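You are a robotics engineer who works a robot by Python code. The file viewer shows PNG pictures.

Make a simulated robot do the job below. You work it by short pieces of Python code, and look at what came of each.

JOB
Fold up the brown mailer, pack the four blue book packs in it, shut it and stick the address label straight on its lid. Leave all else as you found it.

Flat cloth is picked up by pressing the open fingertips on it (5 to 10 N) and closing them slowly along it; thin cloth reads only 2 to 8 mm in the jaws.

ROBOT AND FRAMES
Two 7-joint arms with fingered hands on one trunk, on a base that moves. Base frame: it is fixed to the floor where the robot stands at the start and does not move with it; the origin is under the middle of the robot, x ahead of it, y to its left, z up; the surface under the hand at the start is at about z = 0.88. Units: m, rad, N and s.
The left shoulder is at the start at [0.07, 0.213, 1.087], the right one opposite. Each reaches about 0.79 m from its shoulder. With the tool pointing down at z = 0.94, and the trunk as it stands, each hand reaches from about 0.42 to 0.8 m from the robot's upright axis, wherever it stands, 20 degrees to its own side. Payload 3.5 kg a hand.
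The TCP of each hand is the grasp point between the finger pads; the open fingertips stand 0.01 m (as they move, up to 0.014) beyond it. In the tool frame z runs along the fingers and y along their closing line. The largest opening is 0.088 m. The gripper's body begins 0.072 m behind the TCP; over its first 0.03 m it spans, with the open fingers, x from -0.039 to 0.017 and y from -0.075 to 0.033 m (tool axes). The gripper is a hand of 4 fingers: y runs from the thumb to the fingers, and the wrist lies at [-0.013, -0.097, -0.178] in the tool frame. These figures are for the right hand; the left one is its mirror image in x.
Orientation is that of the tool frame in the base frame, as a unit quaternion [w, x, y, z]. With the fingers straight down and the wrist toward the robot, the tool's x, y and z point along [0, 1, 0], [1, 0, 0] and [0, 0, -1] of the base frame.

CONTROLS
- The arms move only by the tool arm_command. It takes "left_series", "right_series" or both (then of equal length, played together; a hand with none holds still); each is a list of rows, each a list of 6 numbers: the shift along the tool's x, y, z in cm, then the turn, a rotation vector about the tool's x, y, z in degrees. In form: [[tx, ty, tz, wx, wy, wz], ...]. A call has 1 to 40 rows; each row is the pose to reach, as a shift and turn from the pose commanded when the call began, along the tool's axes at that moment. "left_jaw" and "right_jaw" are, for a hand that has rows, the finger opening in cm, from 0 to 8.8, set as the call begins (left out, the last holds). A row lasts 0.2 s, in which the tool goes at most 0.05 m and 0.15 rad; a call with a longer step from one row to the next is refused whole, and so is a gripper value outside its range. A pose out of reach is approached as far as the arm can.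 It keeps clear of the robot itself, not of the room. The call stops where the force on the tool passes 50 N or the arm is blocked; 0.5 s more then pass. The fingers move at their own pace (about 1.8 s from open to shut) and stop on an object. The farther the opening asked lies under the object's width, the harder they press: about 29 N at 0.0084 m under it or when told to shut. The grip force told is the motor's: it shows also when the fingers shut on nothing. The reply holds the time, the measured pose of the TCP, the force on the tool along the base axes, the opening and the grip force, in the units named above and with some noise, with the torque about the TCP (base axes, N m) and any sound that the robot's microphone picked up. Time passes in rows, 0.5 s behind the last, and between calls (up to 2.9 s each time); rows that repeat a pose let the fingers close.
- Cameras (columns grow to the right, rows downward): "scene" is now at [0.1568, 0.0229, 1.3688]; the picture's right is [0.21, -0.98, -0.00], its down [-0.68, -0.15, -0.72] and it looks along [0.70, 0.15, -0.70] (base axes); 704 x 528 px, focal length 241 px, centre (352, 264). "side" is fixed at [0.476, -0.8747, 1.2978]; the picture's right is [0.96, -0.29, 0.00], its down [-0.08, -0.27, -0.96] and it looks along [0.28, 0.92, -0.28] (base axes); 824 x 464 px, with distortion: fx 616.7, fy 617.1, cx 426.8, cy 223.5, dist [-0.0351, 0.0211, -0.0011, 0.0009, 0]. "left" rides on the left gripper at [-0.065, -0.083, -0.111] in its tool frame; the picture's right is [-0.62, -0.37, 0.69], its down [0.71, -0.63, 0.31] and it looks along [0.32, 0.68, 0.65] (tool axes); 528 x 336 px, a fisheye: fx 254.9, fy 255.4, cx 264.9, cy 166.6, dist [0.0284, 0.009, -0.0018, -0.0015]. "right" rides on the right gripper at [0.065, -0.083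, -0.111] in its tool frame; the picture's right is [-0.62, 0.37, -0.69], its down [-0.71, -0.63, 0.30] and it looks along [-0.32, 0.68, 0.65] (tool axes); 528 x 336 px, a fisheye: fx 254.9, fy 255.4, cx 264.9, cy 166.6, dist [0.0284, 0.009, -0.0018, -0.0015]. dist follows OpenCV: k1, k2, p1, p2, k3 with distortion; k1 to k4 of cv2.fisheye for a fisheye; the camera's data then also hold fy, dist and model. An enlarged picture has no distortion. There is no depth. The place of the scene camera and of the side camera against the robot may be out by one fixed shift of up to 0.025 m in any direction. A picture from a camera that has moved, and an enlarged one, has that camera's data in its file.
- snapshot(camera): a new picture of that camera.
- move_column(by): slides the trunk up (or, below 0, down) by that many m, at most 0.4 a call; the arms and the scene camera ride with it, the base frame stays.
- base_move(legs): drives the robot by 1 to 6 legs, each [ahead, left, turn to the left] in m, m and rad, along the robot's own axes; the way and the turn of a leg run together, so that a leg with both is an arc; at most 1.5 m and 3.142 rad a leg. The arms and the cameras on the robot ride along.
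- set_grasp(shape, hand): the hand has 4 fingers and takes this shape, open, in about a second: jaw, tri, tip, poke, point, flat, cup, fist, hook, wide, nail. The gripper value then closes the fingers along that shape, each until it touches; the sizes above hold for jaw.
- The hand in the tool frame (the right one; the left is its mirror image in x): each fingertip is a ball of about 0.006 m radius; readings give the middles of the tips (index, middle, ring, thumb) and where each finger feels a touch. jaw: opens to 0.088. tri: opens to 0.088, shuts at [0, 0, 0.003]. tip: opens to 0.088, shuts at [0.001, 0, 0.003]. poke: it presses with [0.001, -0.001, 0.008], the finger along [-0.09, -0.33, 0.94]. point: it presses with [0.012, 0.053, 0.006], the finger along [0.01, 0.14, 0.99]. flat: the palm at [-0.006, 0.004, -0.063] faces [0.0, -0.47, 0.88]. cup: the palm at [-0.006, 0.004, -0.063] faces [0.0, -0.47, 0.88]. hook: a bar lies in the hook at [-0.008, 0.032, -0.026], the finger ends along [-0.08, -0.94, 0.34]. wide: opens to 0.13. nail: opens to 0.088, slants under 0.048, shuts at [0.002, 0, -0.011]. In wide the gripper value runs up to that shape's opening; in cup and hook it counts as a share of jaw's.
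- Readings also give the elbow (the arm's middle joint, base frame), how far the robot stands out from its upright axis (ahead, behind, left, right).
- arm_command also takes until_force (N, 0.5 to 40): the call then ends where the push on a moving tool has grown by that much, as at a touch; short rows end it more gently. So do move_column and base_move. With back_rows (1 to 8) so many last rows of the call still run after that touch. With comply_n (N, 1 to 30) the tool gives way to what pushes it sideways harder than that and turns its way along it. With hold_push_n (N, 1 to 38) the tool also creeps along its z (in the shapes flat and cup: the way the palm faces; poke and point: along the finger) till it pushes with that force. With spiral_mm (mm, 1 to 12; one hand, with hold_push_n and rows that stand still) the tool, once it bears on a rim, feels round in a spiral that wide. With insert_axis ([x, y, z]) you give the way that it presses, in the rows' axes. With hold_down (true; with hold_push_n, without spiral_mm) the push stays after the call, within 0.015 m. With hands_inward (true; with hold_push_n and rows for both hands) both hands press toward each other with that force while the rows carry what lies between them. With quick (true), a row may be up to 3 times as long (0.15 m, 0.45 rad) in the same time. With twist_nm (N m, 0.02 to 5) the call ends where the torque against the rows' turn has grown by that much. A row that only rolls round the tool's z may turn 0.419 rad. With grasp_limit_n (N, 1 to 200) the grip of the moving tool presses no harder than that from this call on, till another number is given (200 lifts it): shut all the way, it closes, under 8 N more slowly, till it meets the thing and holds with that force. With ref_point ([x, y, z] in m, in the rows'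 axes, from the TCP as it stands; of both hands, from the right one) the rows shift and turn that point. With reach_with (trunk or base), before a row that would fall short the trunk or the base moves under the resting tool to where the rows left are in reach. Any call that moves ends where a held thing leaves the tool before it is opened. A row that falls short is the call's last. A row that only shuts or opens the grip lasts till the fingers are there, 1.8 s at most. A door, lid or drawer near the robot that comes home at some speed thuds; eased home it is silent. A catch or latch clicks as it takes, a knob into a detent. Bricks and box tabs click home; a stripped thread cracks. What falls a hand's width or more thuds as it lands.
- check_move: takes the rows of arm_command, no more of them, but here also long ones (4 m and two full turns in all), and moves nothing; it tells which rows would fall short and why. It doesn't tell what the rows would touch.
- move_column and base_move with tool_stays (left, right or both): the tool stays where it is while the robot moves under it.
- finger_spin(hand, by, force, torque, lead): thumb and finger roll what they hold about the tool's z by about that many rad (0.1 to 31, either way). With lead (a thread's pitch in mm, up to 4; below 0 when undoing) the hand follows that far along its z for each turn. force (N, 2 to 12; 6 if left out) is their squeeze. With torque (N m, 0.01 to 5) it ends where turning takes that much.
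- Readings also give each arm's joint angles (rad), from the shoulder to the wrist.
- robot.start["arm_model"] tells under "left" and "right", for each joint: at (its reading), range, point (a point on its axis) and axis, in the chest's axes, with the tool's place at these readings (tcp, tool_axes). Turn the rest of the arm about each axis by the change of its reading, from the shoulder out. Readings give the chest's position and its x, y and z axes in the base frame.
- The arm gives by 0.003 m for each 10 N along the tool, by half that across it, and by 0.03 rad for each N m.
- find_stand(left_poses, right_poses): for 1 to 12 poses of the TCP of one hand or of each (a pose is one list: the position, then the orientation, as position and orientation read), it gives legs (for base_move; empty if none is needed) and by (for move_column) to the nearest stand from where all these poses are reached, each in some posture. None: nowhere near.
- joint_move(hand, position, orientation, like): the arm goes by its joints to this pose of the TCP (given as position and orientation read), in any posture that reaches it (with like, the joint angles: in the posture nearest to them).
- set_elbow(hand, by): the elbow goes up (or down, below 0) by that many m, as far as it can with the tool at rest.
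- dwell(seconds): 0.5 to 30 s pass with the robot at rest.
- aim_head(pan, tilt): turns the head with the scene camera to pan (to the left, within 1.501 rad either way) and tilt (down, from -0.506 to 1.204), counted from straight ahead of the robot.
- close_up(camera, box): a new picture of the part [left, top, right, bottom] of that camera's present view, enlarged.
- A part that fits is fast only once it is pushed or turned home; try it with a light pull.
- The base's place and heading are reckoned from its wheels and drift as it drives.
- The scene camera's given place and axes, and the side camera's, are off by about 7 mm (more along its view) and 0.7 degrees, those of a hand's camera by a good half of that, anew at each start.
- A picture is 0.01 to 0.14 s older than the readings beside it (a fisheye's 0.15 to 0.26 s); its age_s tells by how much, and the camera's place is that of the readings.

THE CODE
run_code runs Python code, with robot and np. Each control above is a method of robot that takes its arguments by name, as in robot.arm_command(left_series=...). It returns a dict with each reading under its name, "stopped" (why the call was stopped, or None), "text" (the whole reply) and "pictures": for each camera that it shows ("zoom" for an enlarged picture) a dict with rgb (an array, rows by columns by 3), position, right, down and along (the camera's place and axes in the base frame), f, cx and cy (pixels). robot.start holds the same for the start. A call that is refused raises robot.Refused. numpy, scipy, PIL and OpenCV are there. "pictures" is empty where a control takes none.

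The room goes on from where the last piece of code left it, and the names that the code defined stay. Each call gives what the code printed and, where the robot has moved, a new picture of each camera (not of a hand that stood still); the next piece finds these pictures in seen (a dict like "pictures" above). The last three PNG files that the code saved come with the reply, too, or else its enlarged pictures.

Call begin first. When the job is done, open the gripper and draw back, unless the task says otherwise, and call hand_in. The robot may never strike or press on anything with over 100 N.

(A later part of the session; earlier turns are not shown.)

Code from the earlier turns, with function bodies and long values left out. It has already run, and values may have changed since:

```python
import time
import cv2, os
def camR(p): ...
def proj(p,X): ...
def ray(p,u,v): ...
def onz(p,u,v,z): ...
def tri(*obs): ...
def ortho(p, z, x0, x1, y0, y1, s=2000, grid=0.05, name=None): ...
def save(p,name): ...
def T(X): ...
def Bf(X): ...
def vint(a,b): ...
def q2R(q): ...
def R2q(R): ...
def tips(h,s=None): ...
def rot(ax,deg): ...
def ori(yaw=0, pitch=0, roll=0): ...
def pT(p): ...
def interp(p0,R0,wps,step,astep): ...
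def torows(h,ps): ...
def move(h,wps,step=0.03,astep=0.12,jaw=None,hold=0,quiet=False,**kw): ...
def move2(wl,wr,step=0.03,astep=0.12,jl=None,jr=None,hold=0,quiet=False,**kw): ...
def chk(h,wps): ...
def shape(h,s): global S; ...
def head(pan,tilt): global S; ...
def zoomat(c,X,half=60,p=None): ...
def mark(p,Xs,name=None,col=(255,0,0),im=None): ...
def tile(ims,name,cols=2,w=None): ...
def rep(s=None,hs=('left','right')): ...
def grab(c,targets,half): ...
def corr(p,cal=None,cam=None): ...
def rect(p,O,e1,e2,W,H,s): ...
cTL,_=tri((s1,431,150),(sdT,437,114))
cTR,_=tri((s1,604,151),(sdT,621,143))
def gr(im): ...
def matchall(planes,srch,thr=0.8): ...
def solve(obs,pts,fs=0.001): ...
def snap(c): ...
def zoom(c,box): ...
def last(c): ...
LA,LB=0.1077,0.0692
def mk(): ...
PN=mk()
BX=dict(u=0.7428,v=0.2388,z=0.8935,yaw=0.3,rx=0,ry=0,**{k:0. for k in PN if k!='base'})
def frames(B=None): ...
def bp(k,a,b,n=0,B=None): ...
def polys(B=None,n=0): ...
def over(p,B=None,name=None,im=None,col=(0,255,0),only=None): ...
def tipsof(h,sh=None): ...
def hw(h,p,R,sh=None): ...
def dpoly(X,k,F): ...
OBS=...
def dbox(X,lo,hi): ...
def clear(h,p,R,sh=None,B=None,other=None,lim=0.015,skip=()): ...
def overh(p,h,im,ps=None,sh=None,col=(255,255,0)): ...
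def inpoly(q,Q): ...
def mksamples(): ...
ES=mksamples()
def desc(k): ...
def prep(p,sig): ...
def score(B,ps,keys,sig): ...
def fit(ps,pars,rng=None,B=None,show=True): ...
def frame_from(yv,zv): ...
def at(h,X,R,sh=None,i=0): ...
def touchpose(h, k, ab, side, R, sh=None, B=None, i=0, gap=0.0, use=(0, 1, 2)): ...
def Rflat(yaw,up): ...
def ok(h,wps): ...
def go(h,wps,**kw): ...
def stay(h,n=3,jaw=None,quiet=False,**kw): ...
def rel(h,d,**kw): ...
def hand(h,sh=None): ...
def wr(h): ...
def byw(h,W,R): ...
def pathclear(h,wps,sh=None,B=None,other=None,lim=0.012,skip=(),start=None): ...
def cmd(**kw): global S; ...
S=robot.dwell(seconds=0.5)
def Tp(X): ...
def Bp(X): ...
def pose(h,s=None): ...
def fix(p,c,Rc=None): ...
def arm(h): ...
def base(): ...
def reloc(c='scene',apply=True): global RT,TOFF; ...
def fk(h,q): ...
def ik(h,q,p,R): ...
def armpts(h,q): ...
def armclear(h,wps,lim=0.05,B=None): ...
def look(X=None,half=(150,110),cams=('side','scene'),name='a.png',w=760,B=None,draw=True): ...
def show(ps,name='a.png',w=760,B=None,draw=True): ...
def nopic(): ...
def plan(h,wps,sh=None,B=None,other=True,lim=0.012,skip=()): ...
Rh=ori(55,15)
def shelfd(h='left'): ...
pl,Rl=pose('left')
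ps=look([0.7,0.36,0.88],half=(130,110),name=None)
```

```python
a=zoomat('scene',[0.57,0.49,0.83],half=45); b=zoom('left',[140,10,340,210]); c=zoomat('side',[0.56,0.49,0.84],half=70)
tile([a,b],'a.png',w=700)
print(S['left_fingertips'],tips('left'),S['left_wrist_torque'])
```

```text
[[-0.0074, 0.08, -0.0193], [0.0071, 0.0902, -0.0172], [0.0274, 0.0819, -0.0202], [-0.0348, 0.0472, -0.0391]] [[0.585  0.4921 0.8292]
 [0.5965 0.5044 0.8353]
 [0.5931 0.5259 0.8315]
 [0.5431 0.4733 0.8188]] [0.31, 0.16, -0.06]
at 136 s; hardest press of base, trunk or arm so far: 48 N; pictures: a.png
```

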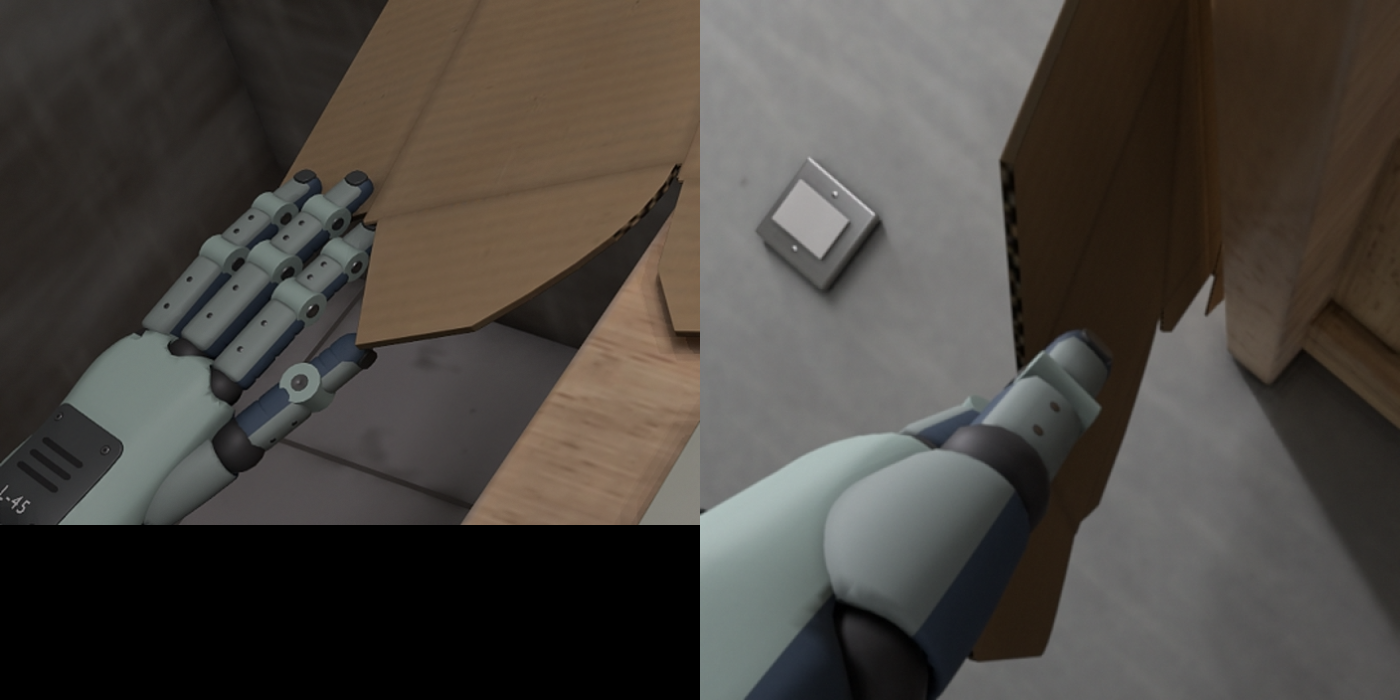

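```python
pl,Rl=pose('left'); tp=tips('left'); c=(tp[0]+tp[1])/2; f=Rl@np.array([0,0.88,0.47])
Q=rot(f,35); w=[(c+Q@(pl-c),Q@Rl)]
print(ok('left',w),armclear('left',w))
move('left',w,astep=0.06); print(shelfd()); arm('left')
if shelfd()>0.035:
    rel('left',[-0.025,0.003,0.0],step=0.005); print(shelfd())
a=zoomat('scene',[0.57,0.49,0.83],half=60); b=snap('left'); tile([a,b],'a.png',w=600)
```

```text
True ({}, array([0.251, 0.553, 1.029]), array([ 1.33,  1.3 ,  0.37,  1.62, -1.43,  0.3 , -2.26]))
t=138.9 stopped=None
L p=[0.5493 0.5429 0.7668] y=[ 0.64 -0.41  0.65] z=[ 0.77  0.35 -0.54] F=[-1.9  3.3  0.2] w=0.0803 g=0.1 touch=[[0.585, 0.49, 0.833], [0.596, 0.513, 0.825], None, None]
   right_still pressing with: 6 | hardest press of base, trunk or arm so far: 48 N | stops so far: 3
0.058
left elbow [0.237 0.553 1.026] q [1.208, 1.344, 0.552, 1.625, -1.374, 0.257, -2.272]
t=141.4 stopped=None
L p=[0.5265 0.5471 0.7672] y=[ 0.64 -0.41  0.65] z=[ 0.77  0.35 -0.54] F=[ 0.5  0.4 -0.2] w=0.0803 g=0.0
   right_still pressing with: 6 | hardest press of base, trunk or arm so far: 48 N | stops so far: 3
0.054
at 141 s; hardest press of base, trunk or arm so far: 48 N; pictures: scene, left, side, a.png
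```

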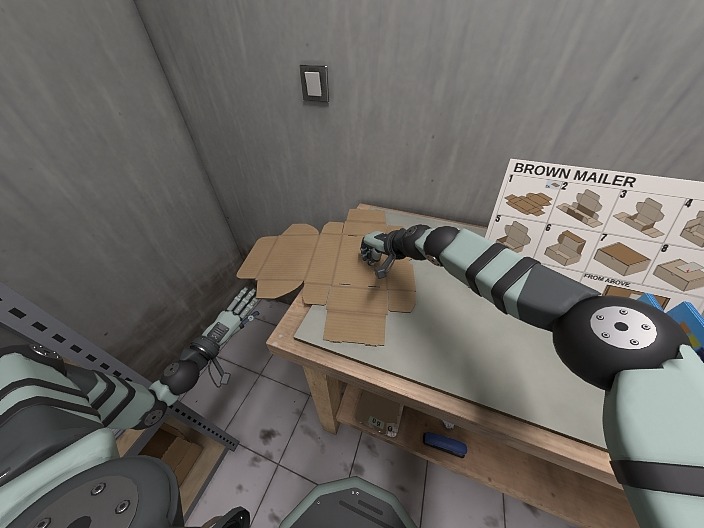

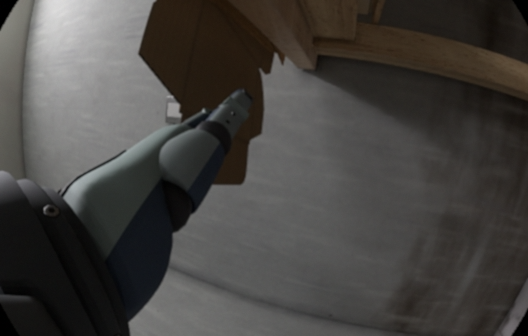

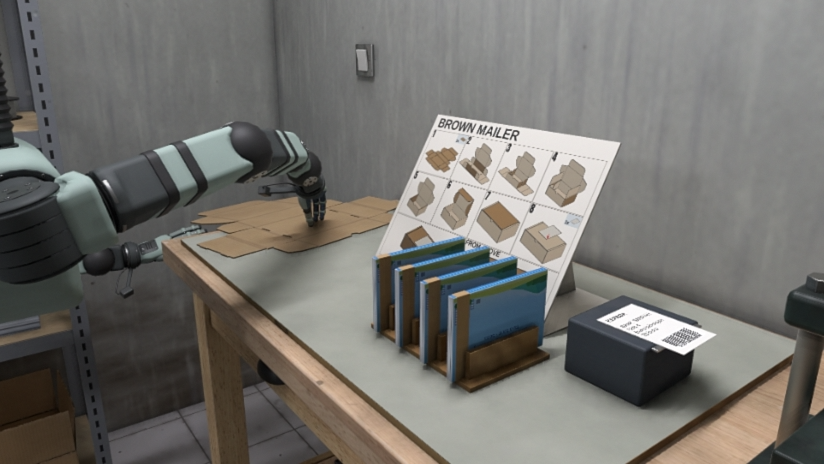

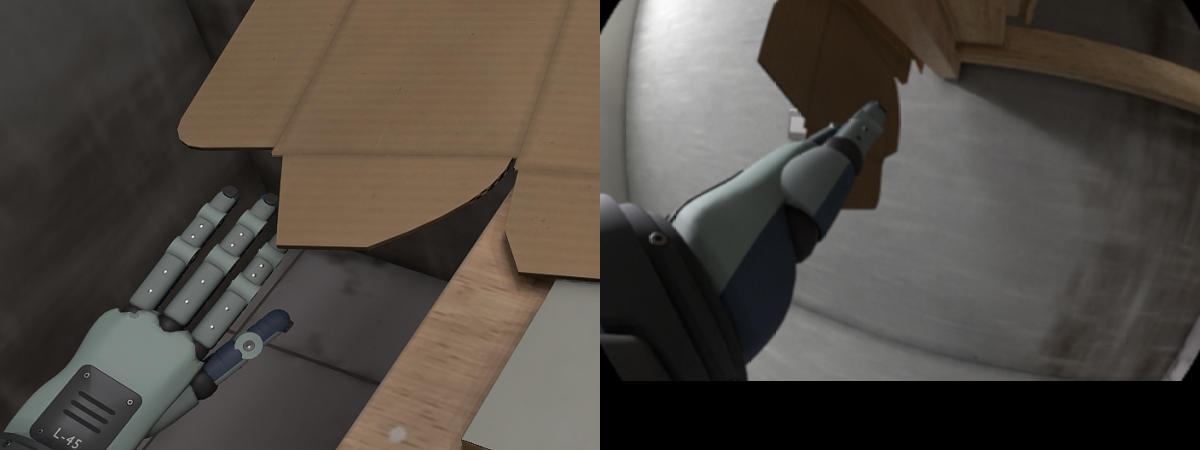

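```python
ps=look([0.72,0.33,0.9],half=(150,135),name=None); ps.append(snap('right'))
BX.update(back=-2,lid=0,tuck=3,wN=4,wP=4)
fit(ps,['yaw','u','v'],rng={'yaw':6,'u':0.02,'v':0.02}); fit(ps,['yaw','u','v']); fit(ps,['back','lid','tuck','wP','wN'],rng={'lid':(-30,10),'tuck':(-20,20),'wN':(-20,20),'wP':(-20,20)}); show(ps[:2])
def safe(h,wps,allow=(),sh=None,B=None,minc=3,minarm=25,skip=()):
    if isinstance(wps,tuple): wps=[wps]
    wps=[(np.array(p,float),pose(h)[1] if R is None else R) for p,R in wps]
    g=ok(h,wps); pc=pathclear(h,wps,sh,B,True,0.012,skip); ac=armclear(h,wps,B=B)
    bad={k:v for k,v in pc.items() if v[0]<minc and k not in allow}; bada={k:v for k,v in ac[0].items() if v<minarm}
    if pc or ac[0]: print(' plan',h,pc,ac[0])
    if not g or bad or bada: raise RuntimeError('unsafe %s %s %s'%(g,bad,bada))
    return wps
def sgo(h,wps,allow=(),sh=None,B=None,minc=3,minarm=25,skip=(),**kw): return move(h,safe(h,wps,allow,sh,B,minc,minarm,skip),**kw)
def backpose(th,rho=None):
    B={**BX,'back':th}
    R=Rflat(-30+BX['yaw']*0.0,np.interp(th,[0,45,90,125],[20,5,-22,-35])); f=R@np.array([0,0.88,0.47]); R=rot(f,-np.interp(th,[0,70],[0,25]))@R
    rho=rho or np.interp(th,[0,30,70],[0.10,0.09,0.06])
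    return touchpose('left','back',(-0.04,LB+rho),-1,R,None,B),R
for th in[-20,-5,20,45,70,90,110,125]:
    p,R=backpose(th); print(th,p,'wrist',p+R@wr('left'),clear('left',p,R,None,{**BX,'back':th},other=('right',*pose('right'),None)),'|',clear('right',*pose('right'),None,{**BX,'back':th},skip=('mat','base','table')))
```

```text
{'yaw': 14.4, 'u': 0.7368, 'v': 0.2552}
{'yaw': 14.5, 'u': 0.7368, 'v': 0.2553}
{'back': -0.4, 'lid': -3.2, 'tuck': -5.5, 'wP': 1.1, 'wN': -2.1}
-20 [0.6712 0.4007 0.7596] wrist [0.5134 0.5068 0.6884] [(-5, 'lid', 'f2'), (-3, 'lid', 'tip2'), (10, 'table', 'tip3')] | []
-5 [0.6685 0.411  0.7862] wrist [0.5107 0.5172 0.7149] [(-3, 'lid', 'tip1'), (2, 'lid', 'f2')] | []
20 [0.6589 0.4029 0.8327] wrist [0.5035 0.5236 0.7822] [(-2, 'lid', 'tip1'), (4, 'lid', 'f0')] | []
45 [0.6516 0.3722 0.8622] wrist [0.5028 0.5081 0.8363] [(-1, 'lid', 'tip0'), (4, 'back', 'tip0'), (4, 'lid', 'f0'), (12, 'back', 'f0')] | []
70 [0.6371 0.3431 0.8732] wrist [0.499  0.4909 0.8918] [(-1, 'back', 'tip0'), (5, 'lid', 'tip0'), (7, 'back', 'f0'), (7, 'lid', 'f0'), (8, 'table', 'cam')] | []
90 [0.6295 0.3311 0.8881] wrist [0.4983 0.4747 0.9465] [(-1, 'back', 'tip0'), (5, 'lid', 'tip0'), (8, 'back', 'f0'), (9, 'lid', 'f0'), (15, 'wN', 'tip3')] | []
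110 [0.6277 0.3148 0.8939] wrist [0.5044 0.4539 0.9758] [(-1, 'back', 'tip0'), (5, 'lid', 'tip0'), (8, 'back', 'f0'), (10, 'lid', 'f0'), (46, 'other:f0', 'tip1')] | []
125 [0.6267 0.3031 0.8942] wrist [0.5111 0.4378 0.9929] [(-1, 'back', 'tip0'), (5, 'lid', 'tip0'), (8, 'back', 'f1'), (12, 'lid', 'f0'), (33, 'other:f0', 'tip1')] | [(3, 'lid', 'f0'), (14, 'wN', 'cam')]
at 141 s; hardest press of base, trunk or arm so far: 48 N; pictures: a.png
```

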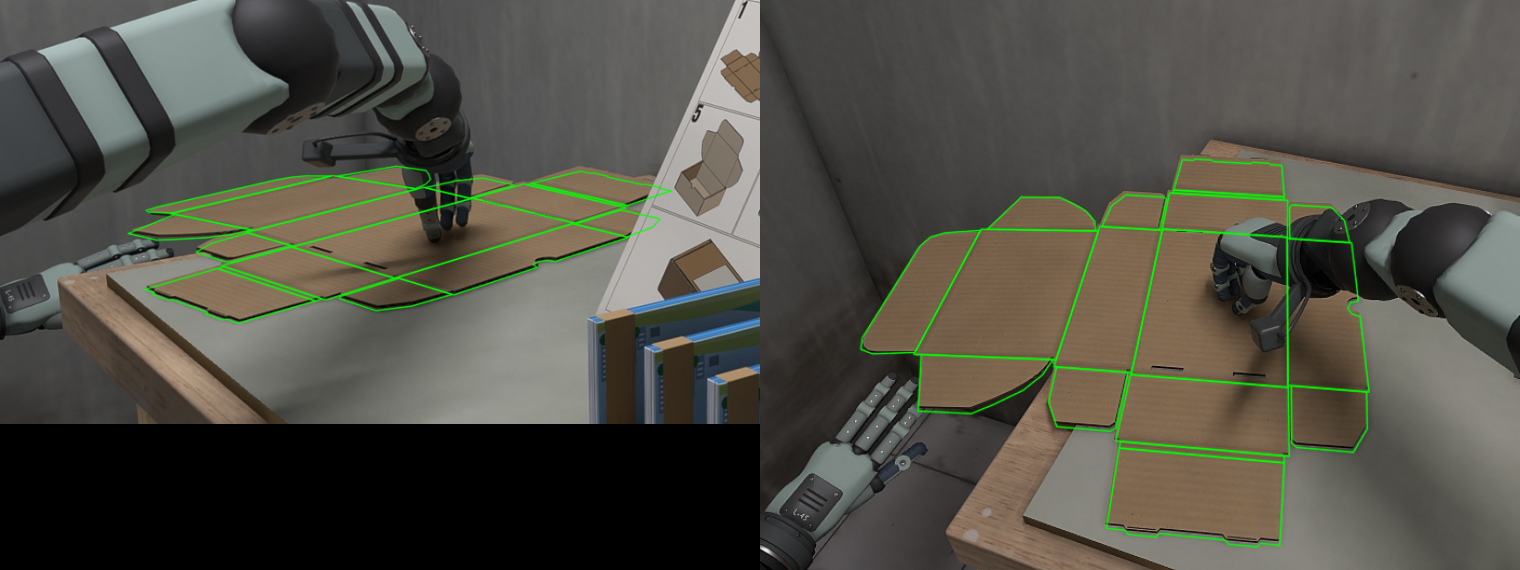

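```python
def backpose(th,rho=None):
    B={**BX,'back':th}
    R=Rflat(-30,np.interp(th,[0,45,90,125],[20,3,-24,-37])); f=R@np.array([0,0.88,0.47]); R=rot(f,-np.interp(th,[0,70],[0,28]))@R
    rho=rho or np.interp(th,[0,30,70],[0.10,0.09,0.06])
    return touchpose('left','back',(-0.025,LB+rho),-1,R,None,B),R
stay('right',6,hold_push_n=10,hold_down=True)
p0,R0=backpose(-5); p0=p0+[0,0.005,-0.025]
pl,Rl=pose('left')
sgo('left',[(pl+[0.02,-0.01,-0.02],Rl),(p0+[-0.04,0.04,-0.005],R0),(p0,R0)],step=0.02,astep=0.1); print(shelfd()); arm('left')
w=[backpose(t) for t in range(-5,91,5)]
safe('left',w,allow=list(PN))
for seg in (w[:6],w[6:11],w[11:15],w[15:]):
    move('left',seg,step=0.01,hold=4); print(shelfd())
ps=look(half=(200,150),name=None)
fit(ps,['back','lid'],rng={'back':(60,100),'lid':(-20,20)}); fit(ps,['u','v','yaw']); fit(ps,['back','lid','tuck']); show(ps)
```

```text
t=142.7 stopped=None
R p=[0.7264 0.2358 0.9071] y=[0.56 0.79 0.26] z=[ 0.15  0.22 -0.97] F=[-0.9 -3.1  9.7] w=0.0077 g=0.1 mF=[ 0.2  -2.85  8.3 ] touch=[None, None, None, [0.719, 0.23, 0.894]]
   right_still pressing with: 10 | hardest press of base, trunk or arm so far: 48 N | stops so far: 3
CHECK left left hand would fall short: row 2, 3 (row 2: joint 3 at its end (1 is at the shoulder); short by 0.016 m and 0.14 rad; another posture of the arm reaches the last pose; with reach_with the robot looks for a place from which the rows are in reach)
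left fingertips at the last pose, as now bent (base frame): [[0.479, 0.626, 0.843], [0.487, 0.643, 0.851], [0.485, 0.663, 0.845], [0.452, 0.606, 0.812]]
 plan left {} {'table': -10}
Traceback (most recent call last):
  File "code32", line 10, in <module>
    sgo('left',[(pl+[0.02,-0.01,-0.02],Rl),(p0+[-0.04,0.04,-0.005],R0),(p0,R0)],step=0.02,astep=0.1); print(shelfd()); arm('left')
    ~~~^^^^^^^^^^^^^^^^^^^^^^^^^^^^^^^^^^^^^^^^^^^^^^^^^^^^^^^^^^^^^^^^^^^^^^^^^^^^^^^^^^^^^^^^^^^^^
  File "code31", line 13, in sgo
    def sgo(h,wps,allow=(),sh=None,B=None,minc=3,minarm=25,skip=(),**kw): return move(h,safe(h,wps,allow,sh,B,minc,minarm,skip),**kw)
                                                                                        ~~~~^^^^^^^^^^^^^^^^^^^^^^^^^^^^^^^^^^^
  File "code31", line 11, in safe
    if not g or bad or bada: raise RuntimeError('unsafe %s %s %s'%(g,bad,bada))
                             ^^^^^^^^^^^^^^^^^^^^^^^^^^^^^^^^^^^^^^^^^^^^^^^^^^
RuntimeError: unsafe False {} {'table': -10}
at 143 s; hardest press of base, trunk or arm so far: 48 N; pictures: scene, side
```

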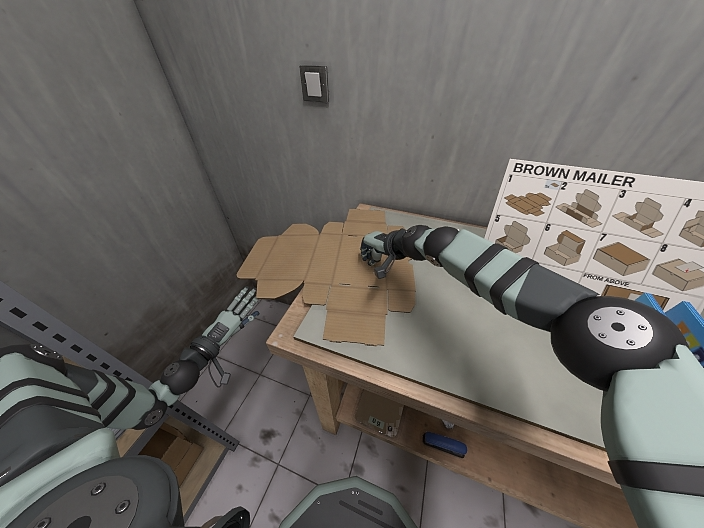

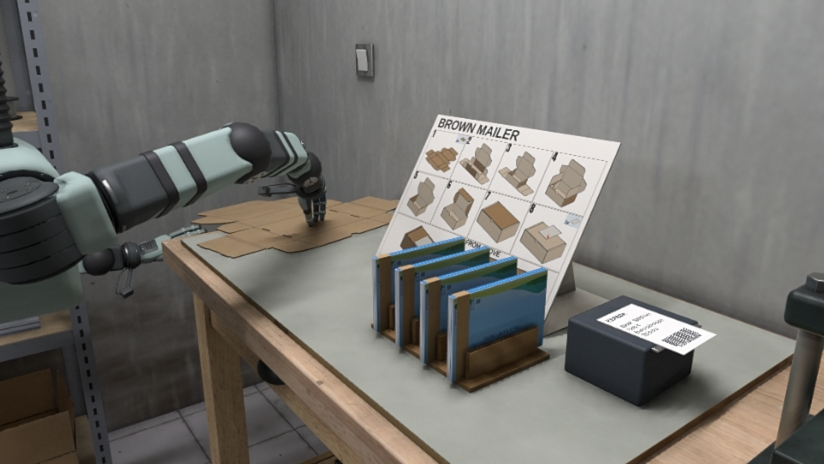

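```python
def backpose(th,y0=-20,u0=8,r0=0,a=-0.05,rho=None):
    B={**BX,'back':th}
    R=Rflat(np.interp(th,[0,45],[y0,-30]),np.interp(th,[0,45,90,125],[u0,-3,-26,-37])); f=R@np.array([0,0.88,0.47]); R=rot(f,-np.interp(th,[0,70],[r0,28]))@R
    rho=rho or np.interp(th,[0,30,70],[0.11,0.095,0.06])
    return touchpose('left','back',(a,LB+rho),-1,R,None,B),R
pl,Rl=pose('left')
for y0 in(-10,-25):
  for u0 in(10,3):
    for r0 in(-20,0,25):
        p0,R0=backpose(-5,y0,u0,r0); w=[(p0+[-0.04,0.04,-0.03],R0),(p0+[0,0,-0.02],R0)]+[backpose(t,y0,u0,r0) for t in range(0,126,15)]
        t=chk('left',w); ac=armclear('left',w,B={**BX,'back':125})
        print(y0,u0,r0,t[:70].replace('\n',' '),ac[0],[c for c in clear('left',*backpose(0,y0,u0,r0),None,{**BX,'back':0}) if c[0]<6])
```

```text
-10 10 -20 every row is in reach left fingertips at the last pose, as now bent (b {} [(-4, 'lid', 'tip2'), (-3, 'lid', 'f2')]
-10 10 0 every row is in reach left fingertips at the last pose, as now bent (b {} [(-4, 'lid', 'tip1'), (1, 'lid', 'f2')]
-10 10 25 every row is in reach left fingertips at the last pose, as now bent (b {} [(-3, 'lid', 'tip1'), (-1, 'lid', 'f0')]
-10 3 -20 every row is in reach left fingertips at the last pose, as now bent (b {} [(-7, 'lid', 'f2'), (-5, 'lid', 'tip2')]
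-10 3 0 every row is in reach left fingertips at the last pose, as now bent (b {} [(-4, 'lid', 'tip1'), (-3, 'lid', 'f2'), (5, 'wN', 'f0')]
-10 3 25 every row is in reach left fingertips at the last pose, as now bent (b {} [(-7, 'lid', 'f0'), (-3, 'lid', 'tip1')]
-25 10 -20 every row is in reach left fingertips at the last pose, as now bent (b {} [(-4, 'lid', 'tip2'), (-3, 'lid', 'f2')]
-25 10 0 every row is in reach left fingertips at the last pose, as now bent (b {} [(-3, 'lid', 'tip1'), (1, 'lid', 'f2')]
-25 10 25 every row is in reach left fingertips at the last pose, as now bent (b {'shelf': 36} [(-3, 'lid', 'tip1'), (-1, 'lid', 'f0')]
-25 3 -20 every row is in reach left fingertips at the last pose, as now bent (b {} [(-7, 'lid', 'f2'), (-5, 'lid', 'tip2')]
-25 3 0 every row is in reach left fingertips at the last pose, as now bent (b {'shelf': 46} [(-3, 'lid', 'f2'), (-3, 'lid', 'tip1')]
-25 3 25 every row is in reach left fingertips at the last pose, as now bent (b {'shelf': 29} [(-7, 'lid', 'f0'), (-3, 'lid', 'tip1')]
at 143 s; hardest press of base, trunk or arm so far: 48 N; pictures: scene, side
```

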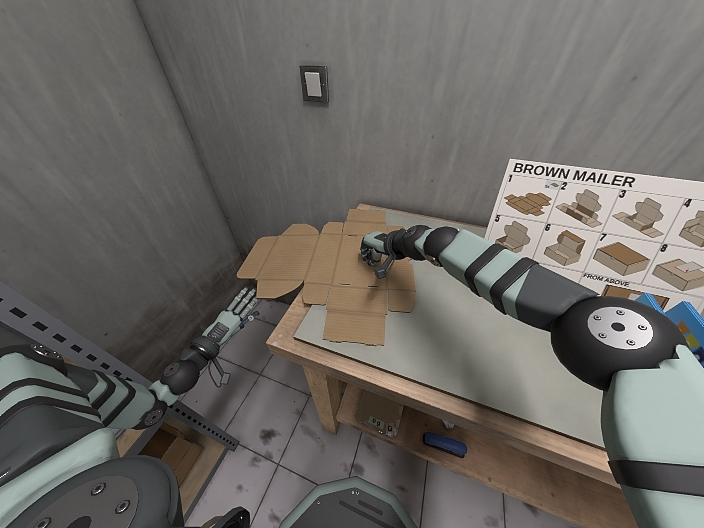

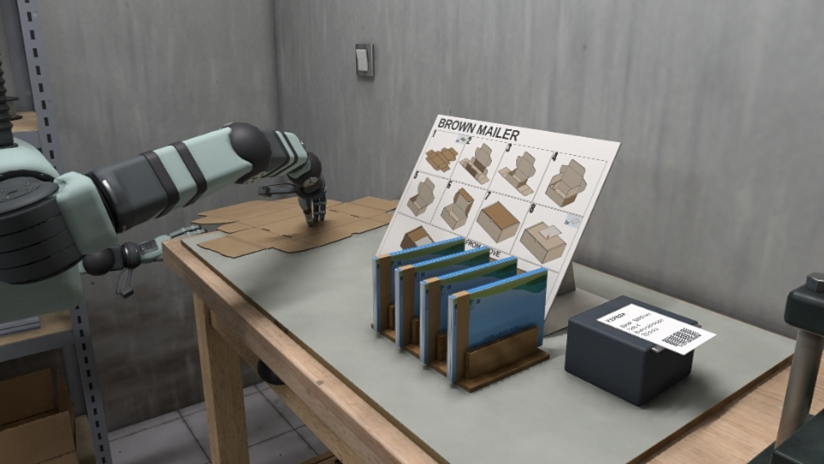

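```python
bk=lambda t,**k:backpose(t,-15,10,0,a=np.interp(t,[0,60],[-0.05,-0.03]),**k)
p0,R0=bk(-5); pl,Rl=pose('left')
sgo('left',[(pl+[0.02,-0.01,-0.015],Rl),(p0+[-0.04,0.04,-0.025],R0),(p0+[0,0,-0.015],R0)],step=0.02,astep=0.1); print(shelfd()); arm('left')
w=[bk(t) for t in range(-5,91,5)]
safe('left',w,allow=list(PN))
for seg in (w[:6],w[6:11],w[11:15],w[15:]):
    move('left',seg,step=0.01,hold=4); print(shelfd())
ps=look(half=(200,150),name=None)
fit(ps,['back','lid'],rng={'back':(60,100),'lid':(-20,20)}); fit(ps,['u','v','yaw']); fit(ps,['back','lid','tuck']); show(ps)
```

```text
t=146.4 stopped=None
L p=[0.6407 0.4262 0.7681] y=[ 0.3  -0.09  0.95] z=[ 0.92 -0.24 -0.31] F=[ 0.5  0.8 -1.1] w=0.0803 g=0.1
   right_still pressing with: 10 | hardest press of base, trunk or arm so far: 48 N | stops so far: 3
0.124
left elbow [0.259 0.491 0.899] q [0.447, 0.93, 1.726, 1.089, -1.288, -0.304, -1.667]
 plan left {'lid': (-16, 'palm', 18), 'wN': (-16, 'palm', 16), 'tuck': (-5, 'flange', 17)} {'wN': 14, 'tuck': 33, 'lid': 34}
Traceback (most recent call last):
  File "code34", line 6, in <module>
    safe('left',w,allow=list(PN))
    ~~~~^^^^^^^^^^^^^^^^^^^^^^^^^
  File "code31", line 11, in safe
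    if not g or bad or bada: raise RuntimeError('unsafe %s %s %s'%(g,bad,bada))
                             ^^^^^^^^^^^^^^^^^^^^^^^^^^^^^^^^^^^^^^^^^^^^^^^^^^
RuntimeError: unsafe True {} {'wN': 14}
at 146 s; hardest press of base, trunk or arm so far: 48 N; pictures: scene, left, side
```

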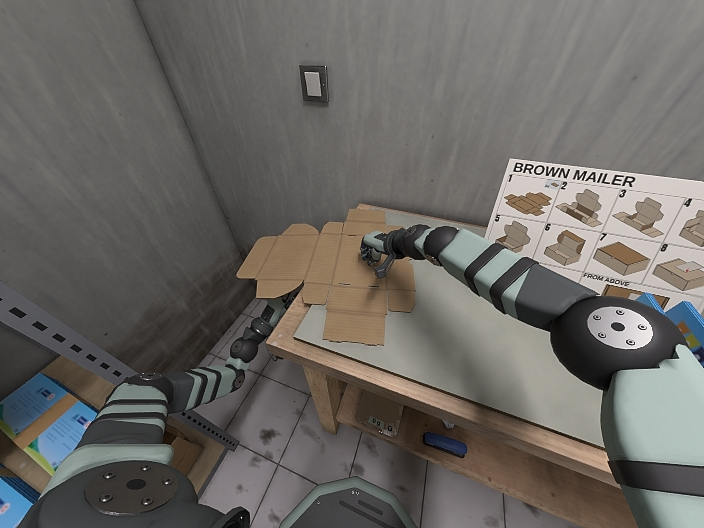

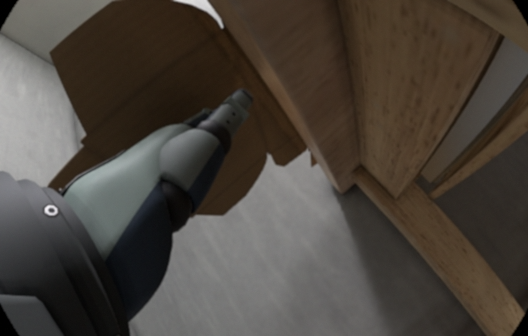

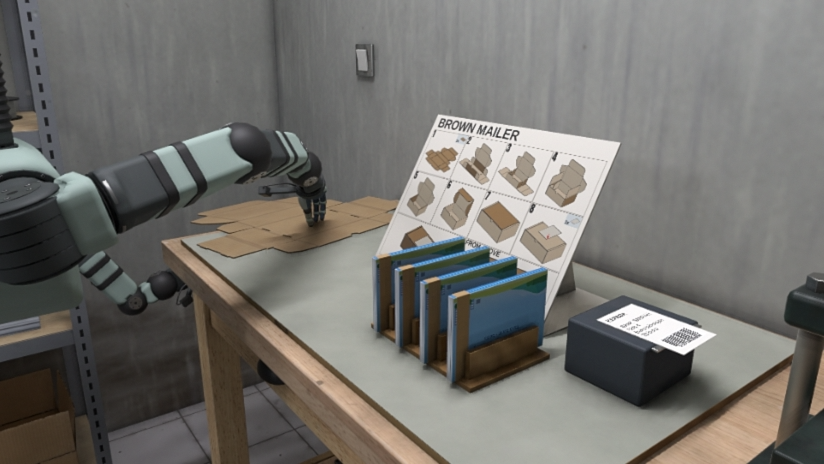

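```python
def dyn(h,seq,allow=(),sh=None,minc=2,holder=True):
    # seq: list of (p,R,B)
    oh='left' if h=='right' else 'right'; best={}; hb={}
    for i,(p,R,B) in enumerate(seq):
        for d,k,l in clear(h,p,R,sh,B,(oh,*pose(oh),None),0.010):
            if k in allow and (l[:3]=='tip' or l[0]=='f' and l!='flange' or l=='thumb' and 'thumb' in allow): continue
            if k not in best or d<best[k][0]: best[k]=(d,l,i)
        if holder:
            for d,k,l in clear(oh,*pose(oh),None,B,None,0.008,skip=('base','mat','table')):
                if k not in hb or d<hb[k][0]: hb[k]=(d,l,i)
    w=[(p,R) for p,R,B in seq]
    g=ok(h,w[::max(1,int(np.ceil(len(w)/38)))]+w[-1:]); ac={k:v for k,v in armclear(h,w,B=seq[-1][2])[0].items() if k in OBS}
    print(' dyn',best,'holder',hb,'arm',ac)
    if not g or any(v[0]<minc for v in best.values()) or any(v<25 for v in ac.values()): raise RuntimeError('unsafe')
    return w
bk=lambda t,**k:backpose(t,-15,10,0,a=-0.045,**k)
w=dyn('left',[(*bk(t),{**BX,'back':t}) for t in range(-5,91,5)],allow=('back','lid'))
for seg in (w[:6],w[6:11],w[11:15],w[15:]):
    move('left',seg,step=0.01,hold=4); print(shelfd())
ps=look(half=(200,150),name=None)
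fit(ps,['back','lid'],rng={'back':(60,100),'lid':(-20,20)}); fit(ps,['u','v','yaw']); fit(ps,['back','lid','tuck']); show(ps)
```

```text
dyn {} holder {} arm {}
t=150.1 stopped=None
L p=[0.64   0.411  0.8385] y=[ 0.41 -0.08  0.91] z=[ 0.8  -0.45 -0.4 ] F=[ 0.9  1.6 -1.2] w=0.0002 g=0.0 mF=[ 0.09  1.35 -2.15] touch=[[0.653, 0.4, 0.927], [0.667, 0.416, 0.932], None, None]
   right_still pressing with: 10 | hardest press of base, trunk or arm so far: 48 N | stops so far: 3
0.075
t=152.4 stopped=None
L p=[0.6359 0.3766 0.8662] y=[ 0.53 -0.14  0.84] z=[ 0.59 -0.66 -0.48] F=[ 0.   3.4 -1.2] w=0.0002 g=0.2 mF=[-0.51  2.87 -1.74] touch=[[0.662, 0.369, 0.951], None, None, None]
   right_still pressing with: 10 | hardest press of base, trunk or arm so far: 48 N | stops so far: 3
0.066
t=154.5 stopped=None
L p=[0.6269 0.3515 0.8799] y=[ 0.68 -0.15  0.72] z=[ 0.44 -0.7  -0.57] F=[-0.9  3.9  1.2] w=0.0805 g=0.1 mF=[-1.11  3.18 -0.19] touch=[[0.669, 0.343, 0.959], None, None, None]
   right_still pressing with: 10 | hardest press of base, trunk or arm so far: 48 N | stops so far: 3
0.056
t=156.8 stopped=None
L p=[0.618  0.3284 0.8926] y=[ 0.82 -0.22  0.53] z=[ 0.29 -0.64 -0.71] F=[-1.2  3.3 -0.6] w=0.0805 g=0.0 mF=[-0.93  2.96  3.04] touch=[[0.676, 0.313, 0.952], None, None, None]
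   right_still pressing with: 10 | hardest press of base, trunk or arm so far: 48 N | stops so far: 3
0.053
{'back': 100.9, 'lid': -13.8}
{'u': 0.7362, 'v': 0.255, 'yaw': 14.5}
{'back': 101.0, 'lid': -17.2, 'tuck': 5.8}
at 157 s; hardest press of base, trunk or arm so far: 48 N; pictures: scene, left, side, a.png
```

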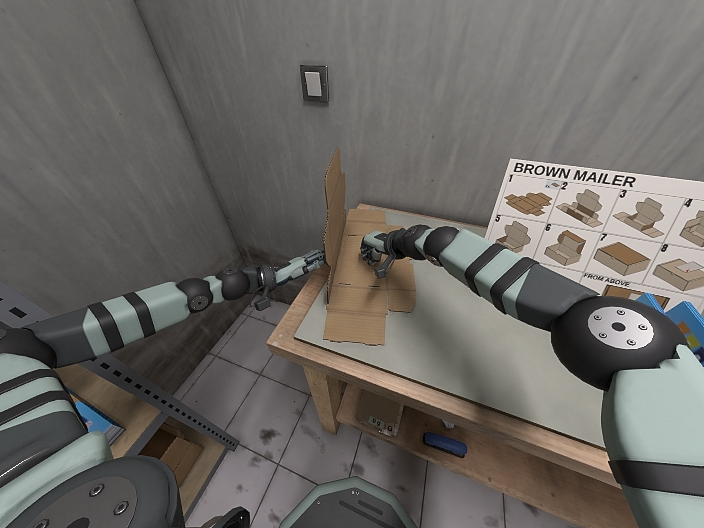

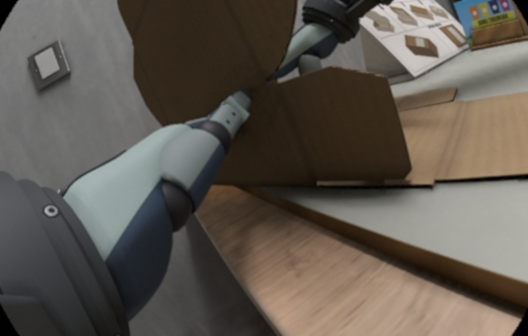

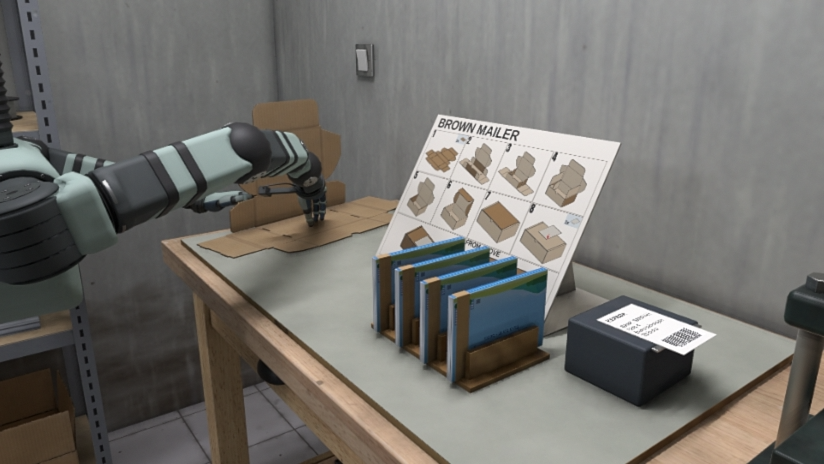

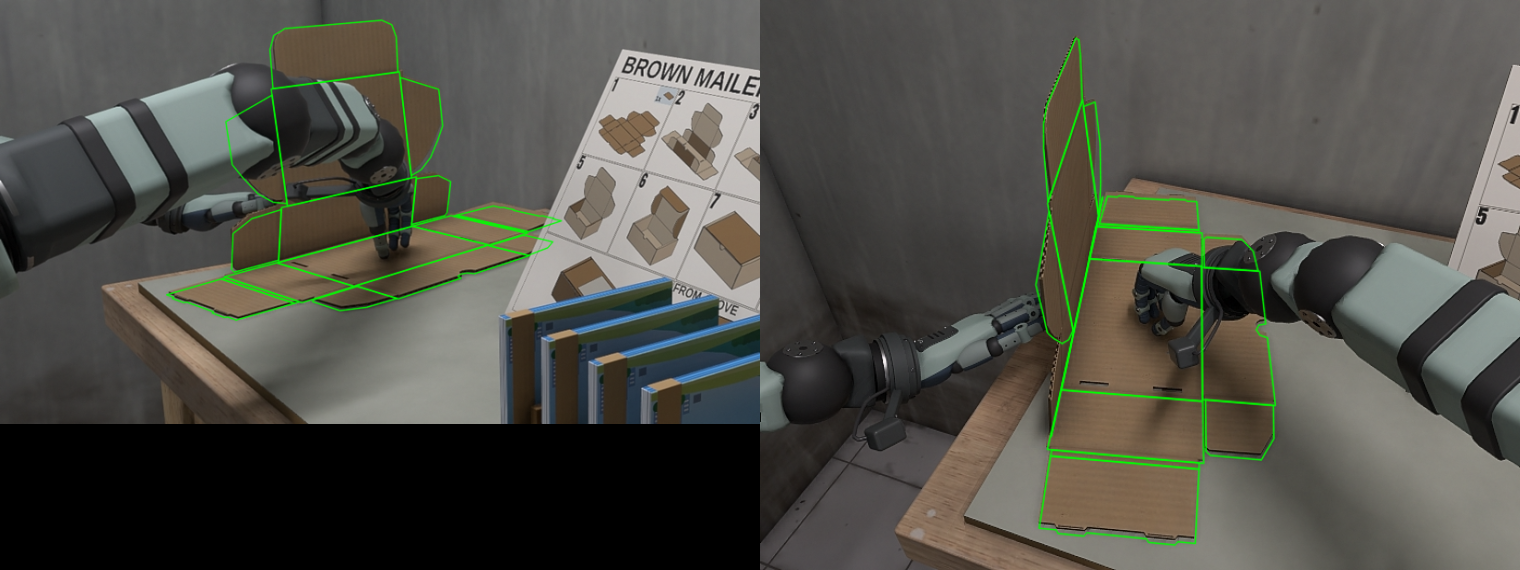

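```python
def tang(h,k):
    # angle of panel k implied by a felt touch
    if h+'_touch' not in S: return None
    p,R=pose(h); par,hp,od,_=PN[k]; Rp,tp=frames()[par]; out=[]
    for t in S[h+'_touch']:
        if t is None: continue
        q=(p+R@np.array(t)-tp)@Rp-[*hp,0]; x=q@[*od,0]; rho=np.hypot(x,q[2])
        out.append(round(float(np.degrees(np.arctan2(q[2],x)+np.arcsin(min(1,0.0015/rho)))),1))
    return out
print(tang('left','back'))
for t in range(82,25,-8):
    move('left',bk(t,rho=0.06),step=0.01,hold=4,quiet=True)
    print(t,tang('left','back'),T(S['left_mean force']).round(2))
    if 'left_touch' not in S: break
ps=look(half=(200,150),name=None)
BX.update(back=t,lid=-5)
fit(ps,['back','lid'],rng={'back':(30,100),'lid':(-20,10)}); fit(ps,['back','lid','tuck']); show(ps)
```

```text
[89.8]
82 [82.7] [-0.34  1.89 -0.4 ]
74 [73.9] [-1.19  1.58  2.32]
66 [64.9] [1.54 5.68 8.65]
58 [59.6] [ 1.35  9.81 15.25]
50 [-8.5] [-2.13  9.11  5.76]
42 None [-0.11  0.15 -0.14]
{'back': 99.9, 'lid': -17.9}
{'back': 99.9, 'lid': -17.9, 'tuck': 6.5}
at 166 s; hardest press of base, trunk or arm so far: 48 N; pictures: scene, left, side, a.png
```

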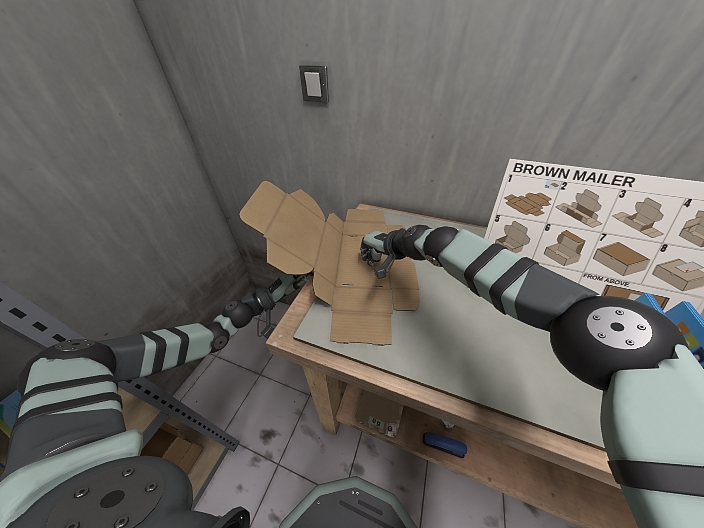

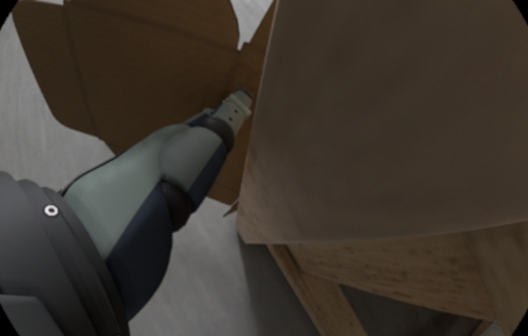

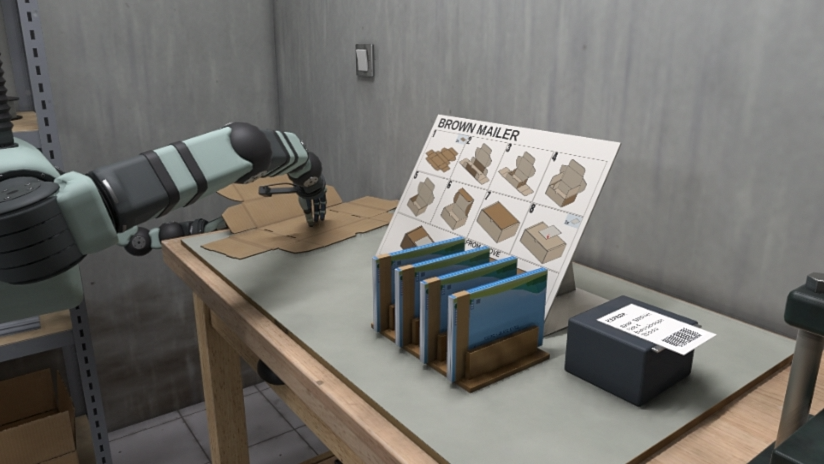

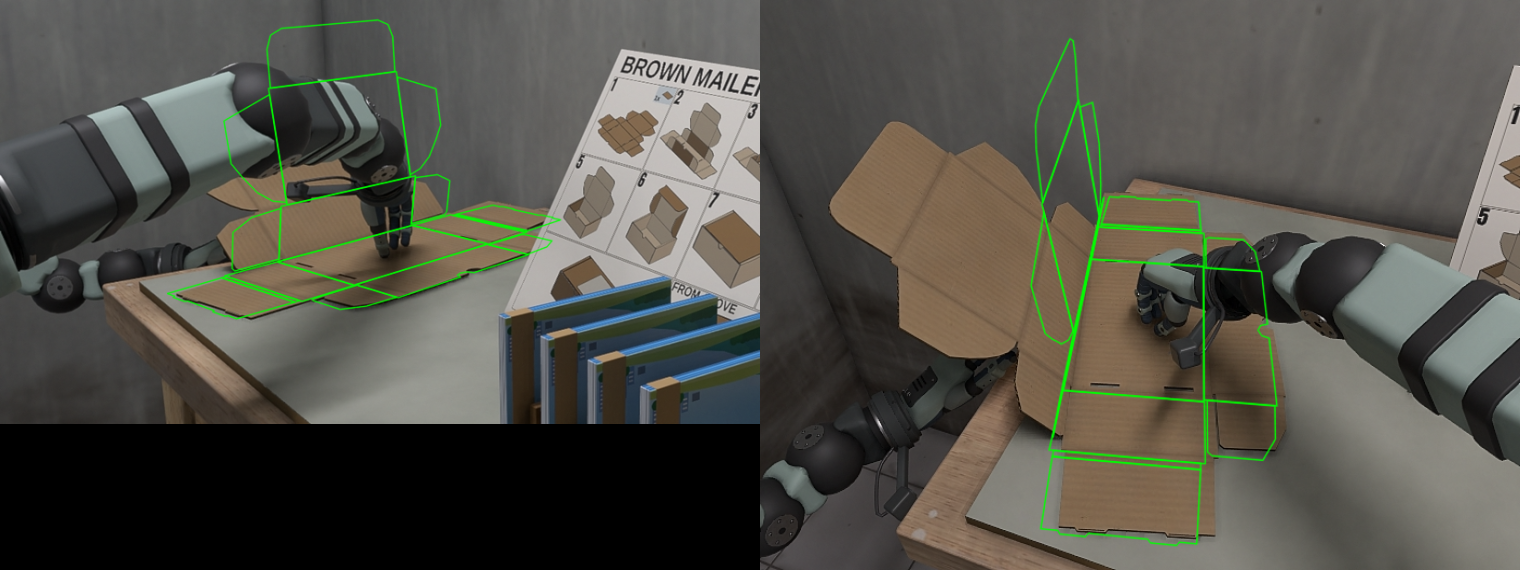

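```python
from scipy.optimize import minimize, differential_evolution
def robotmask(p):
    H,W=p['rgb'].shape[:2]; m=np.zeros((H,W),np.uint8)
    for h in('left','right'):
        X,r,_=hw(h,*pose(h)); P_=fk(h,S[h+'_joint angles'])[2]
        Y=np.vstack([np.linspace(P_[1],P_[3],14),np.linspace(P_[3],P_[4],14),np.linspace(P_[4],P_[6],6)])
        X=np.vstack([X,Y]); r=np.r_[r+0.002,np.full(14,0.06),np.full(14,0.048),np.full(6,0.04)]
        for x,rr,uv in zip(X,r,proj(p,X)):
            d=(x-p['position'])@p['along']
            if d>0.015 and np.abs(uv).max()<5000: cv2.circle(m,(int(uv[0]),int(uv[1])),int(min(2000,p['f']*rr/d*np.linalg.norm(x-p['position'])/d)),1,-1)
    return m
def regprep(p,ds=3):
    if 'reg' in p: return p['reg']
    im=cv2.GaussianBlur(p['rgb'],(0,0),1.0); hsv=cv2.cvtColor(im,cv2.COLOR_RGB2HSV).astype(int)
    c=(hsv[...,0]>=7)&(hsv[...,0]<=20)&(hsv[...,1]>68)&(hsv[...,2]>25)
    m=np.where(c,1.0,-1.0).astype(np.float32)
    H,W=m.shape; uu,vv=np.meshgrid(np.arange(W),np.arange(H))
    D=np.dstack([(uu-p['cx'])/p['f'],(vv-p['cy'])/p['f'],np.ones((H,W))])@camR(p); o=p['position']
    t=(0.892-o[2])/np.minimum(D[...,2],-1e-6); X=o+D*t[...,None]
    onmat=(X[...,0]>0.457)&(X[...,0]<1.016)&(X[...,1]<0.3145)&(X[...,1]>-0.7)
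    t=(0.88-o[2])/np.minimum(D[...,2],-1e-6); X=o+D*t[...,None]
    wood=(~onmat)&(X[...,0]<1.06)&(X[...,1]<0.375)
    m[wood&c]=0
    p['rob']=robotmask(p); m[(p['rob']>0)&(~c)]=0
    if p['cam']=='side':
        cq=proj(p,[cTL,cTR,[0.75,-0.47,0.89],[0.55,-0.53,0.89],[0.55,-0.28,0.89],[0.55,-0.28,1.0],[0.72,-0.28,1.0]]); k=np.zeros((H,W),np.uint8); cv2.fillConvexPoly(k,cv2.convexHull(cq.astype(np.int32)),1); m[k>0]=0; p['rob']|=k
    p['reg']=cv2.resize(m,(W//ds,H//ds),interpolation=cv2.INTER_AREA); p['rs']=np.array([(W//ds)/W,(H//ds)/H]); return p['reg']
def rscore(B,ps):
    Q=polys(B); tot=0
    for p in ps:
        m=regprep(p); s=np.zeros(m.shape,np.uint8)
        for k,q in Q.items():
            if ((q-p['position'])@p['along']).min()<0.02: continue
            cv2.fillPoly(s,[np.clip(((proj(p,q)+.5)*p['rs']-.5)*16,-1e5,1e5).astype(np.int32)],1,cv2.LINE_8,4)
        tot+=float((m*s).sum())
    return tot
def score(B,ps,keys,sig):
    F=frames(B); tot=0
    X=np.vstack([ES[k][0]@F[k][0].T+F[k][1] for k in keys]); Tg=np.vstack([ES[k][1]@F[k][0].T for k in keys]); N=np.vstack([np.tile(F[k][0][:,2],(len(ES[k][0]),1)) for k in keys])
    for p in ps:
        regprep(p); o=p['position']; vis=(X-o)@p['along']>0.03; dist=np.linalg.norm(X-o,axis=1)
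        for k in PN:
            R,t=F[k]; ol=(o-t)@R; xl=(X-t)@R; den=ol[2]-xl[:,2]; s=ol[2]/np.where(np.abs(den)<1e-9,1e-9,den)
            m=(s>0)&((1-s)*dist>0.004)&(np.abs(xl[:,2])>0.001)
            if m.any(): 
                q=ol[:2]+(xl[m,:2]-ol[:2])*s[m,None]; idx=np.where(m)[0]; vis[idx[inpoly(q,PN[k][3])]]=False
        uv=proj(p,X); t2=proj(p,X+Tg*0.001)-uv; ln=np.linalg.norm(t2,axis=1); t2/=ln[:,None]+1e-9
        H,W=p['rgb'].shape[:2]; vis&=(uv[:,0]>2)&(uv[:,0]<W-3)&(uv[:,1]>2)&(uv[:,1]<H-3)
        vis[vis]&=p['rob'][uv[vis,1].astype(int),uv[vis,0].astype(int)]==0
        if not vis.any(): continue
        gx,gy=prep(p,sig); t2=t2[vis]; wt=np.minimum(1,ln[vis]*dist[vis]/p['f']/0.001*1.3)
        for off in(-0.0014,0.0014):
            m=proj(p,X[vis]+N[vis]*off).astype(np.float32)[None]
            a=cv2.remap(gx,m[...,0],m[...,1],cv2.INTER_LINEAR)[0]; b=cv2.remap(gy,m[...,0],m[...,1],cv2.INTER_LINEAR)[0]
            gn=np.linalg.norm(-a*t2[:,1:2]+b*t2[:,0:1],axis=1); gt=np.linalg.norm(a*t2[:,0:1]+b*t2[:,1:2],axis=1)
            tot+=0.5*np.sum(wt*(np.tanh(np.maximum(0,gn-gt)/6)-0.03))
    return tot
def fit(ps,rng,B=None,show=True,de=True,seed=0):
    # rng: {param: half range or (lo,hi)}
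    B=BX if B is None else B; pars=list(rng)
    un=np.array([0.001 if k in('u','v','z') else (0.3 if k in('yaw','rx','ry') else 1.0) for k in pars])
    bd=[r if isinstance(r,tuple) else (B[k]-r,B[k]+r) for k,r in rng.items()]; lo,hi=np.array(bd,float).T
    keys=list(PN) if any(k not in PN for k in pars) else sorted({x for k in pars for x in desc(k)})
    mkB=lambda x:{**B,**dict(zip(pars,np.clip(x,lo,hi)))}
    x=np.clip([B[k] for k in pars],lo,hi)
    if de:
        if len(pars)<=3: f=lambda x:-rscore(mkB(x),ps)*0.05-score(mkB(x),ps,keys,3.0)
        else: f=lambda x:-rscore(mkB(x),ps)
        x=differential_evolution(f,bd,x0=x,popsize=7,maxiter=14 if len(pars)<=3 else 30,tol=1e-5,seed=seed,polish=False).x
    for sig in(3.0,1.5):
        f=lambda d:-score(mkB(x+d*un),ps,keys,sig)-0.03*rscore(mkB(x+d*un),ps)
        r=minimize(f,np.zeros(len(pars)),method='Nelder-Mead',options=dict(initial_simplex=np.vstack([np.zeros(len(pars)),np.eye(len(pars))*sig*0.7]),maxfev=45*len(pars),xatol=0.1,fatol=0.2))
        x=np.clip(x+r.x*un,lo,hi)
    B.update({k:float(v) for k,v in zip(pars,x)})
    if show: print({k:round(B[k],4 if k in('u','v','z') else 1) for k in pars})
LL=0.134; HT=0.0635; PN=mk(); ES=mksamples()
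t0=time.time()
BX.update(back=45,lid=-5,tuck=0)
fit(ps,dict(u=0.015,v=0.015,yaw=6,back=(25,70),lid=(-25,10))); fit(ps,dict(back=5,lid=8,tuck=15),de=False); fit(ps,dict(wN=15,wP=15),de=False); print(time.time()-t0); show(ps)
```

```text
{'u': 0.7446, 'v': 0.2563, 'yaw': 17.3, 'back': 47.6, 'lid': -5.8}
{'back': 47.8, 'lid': -6.3, 'tuck': -0.2}
{'wN': 0.7, 'wP': 2.4}
11.961904287338257
at 166 s; hardest press of base, trunk or arm so far: 48 N; pictures: a.png
```

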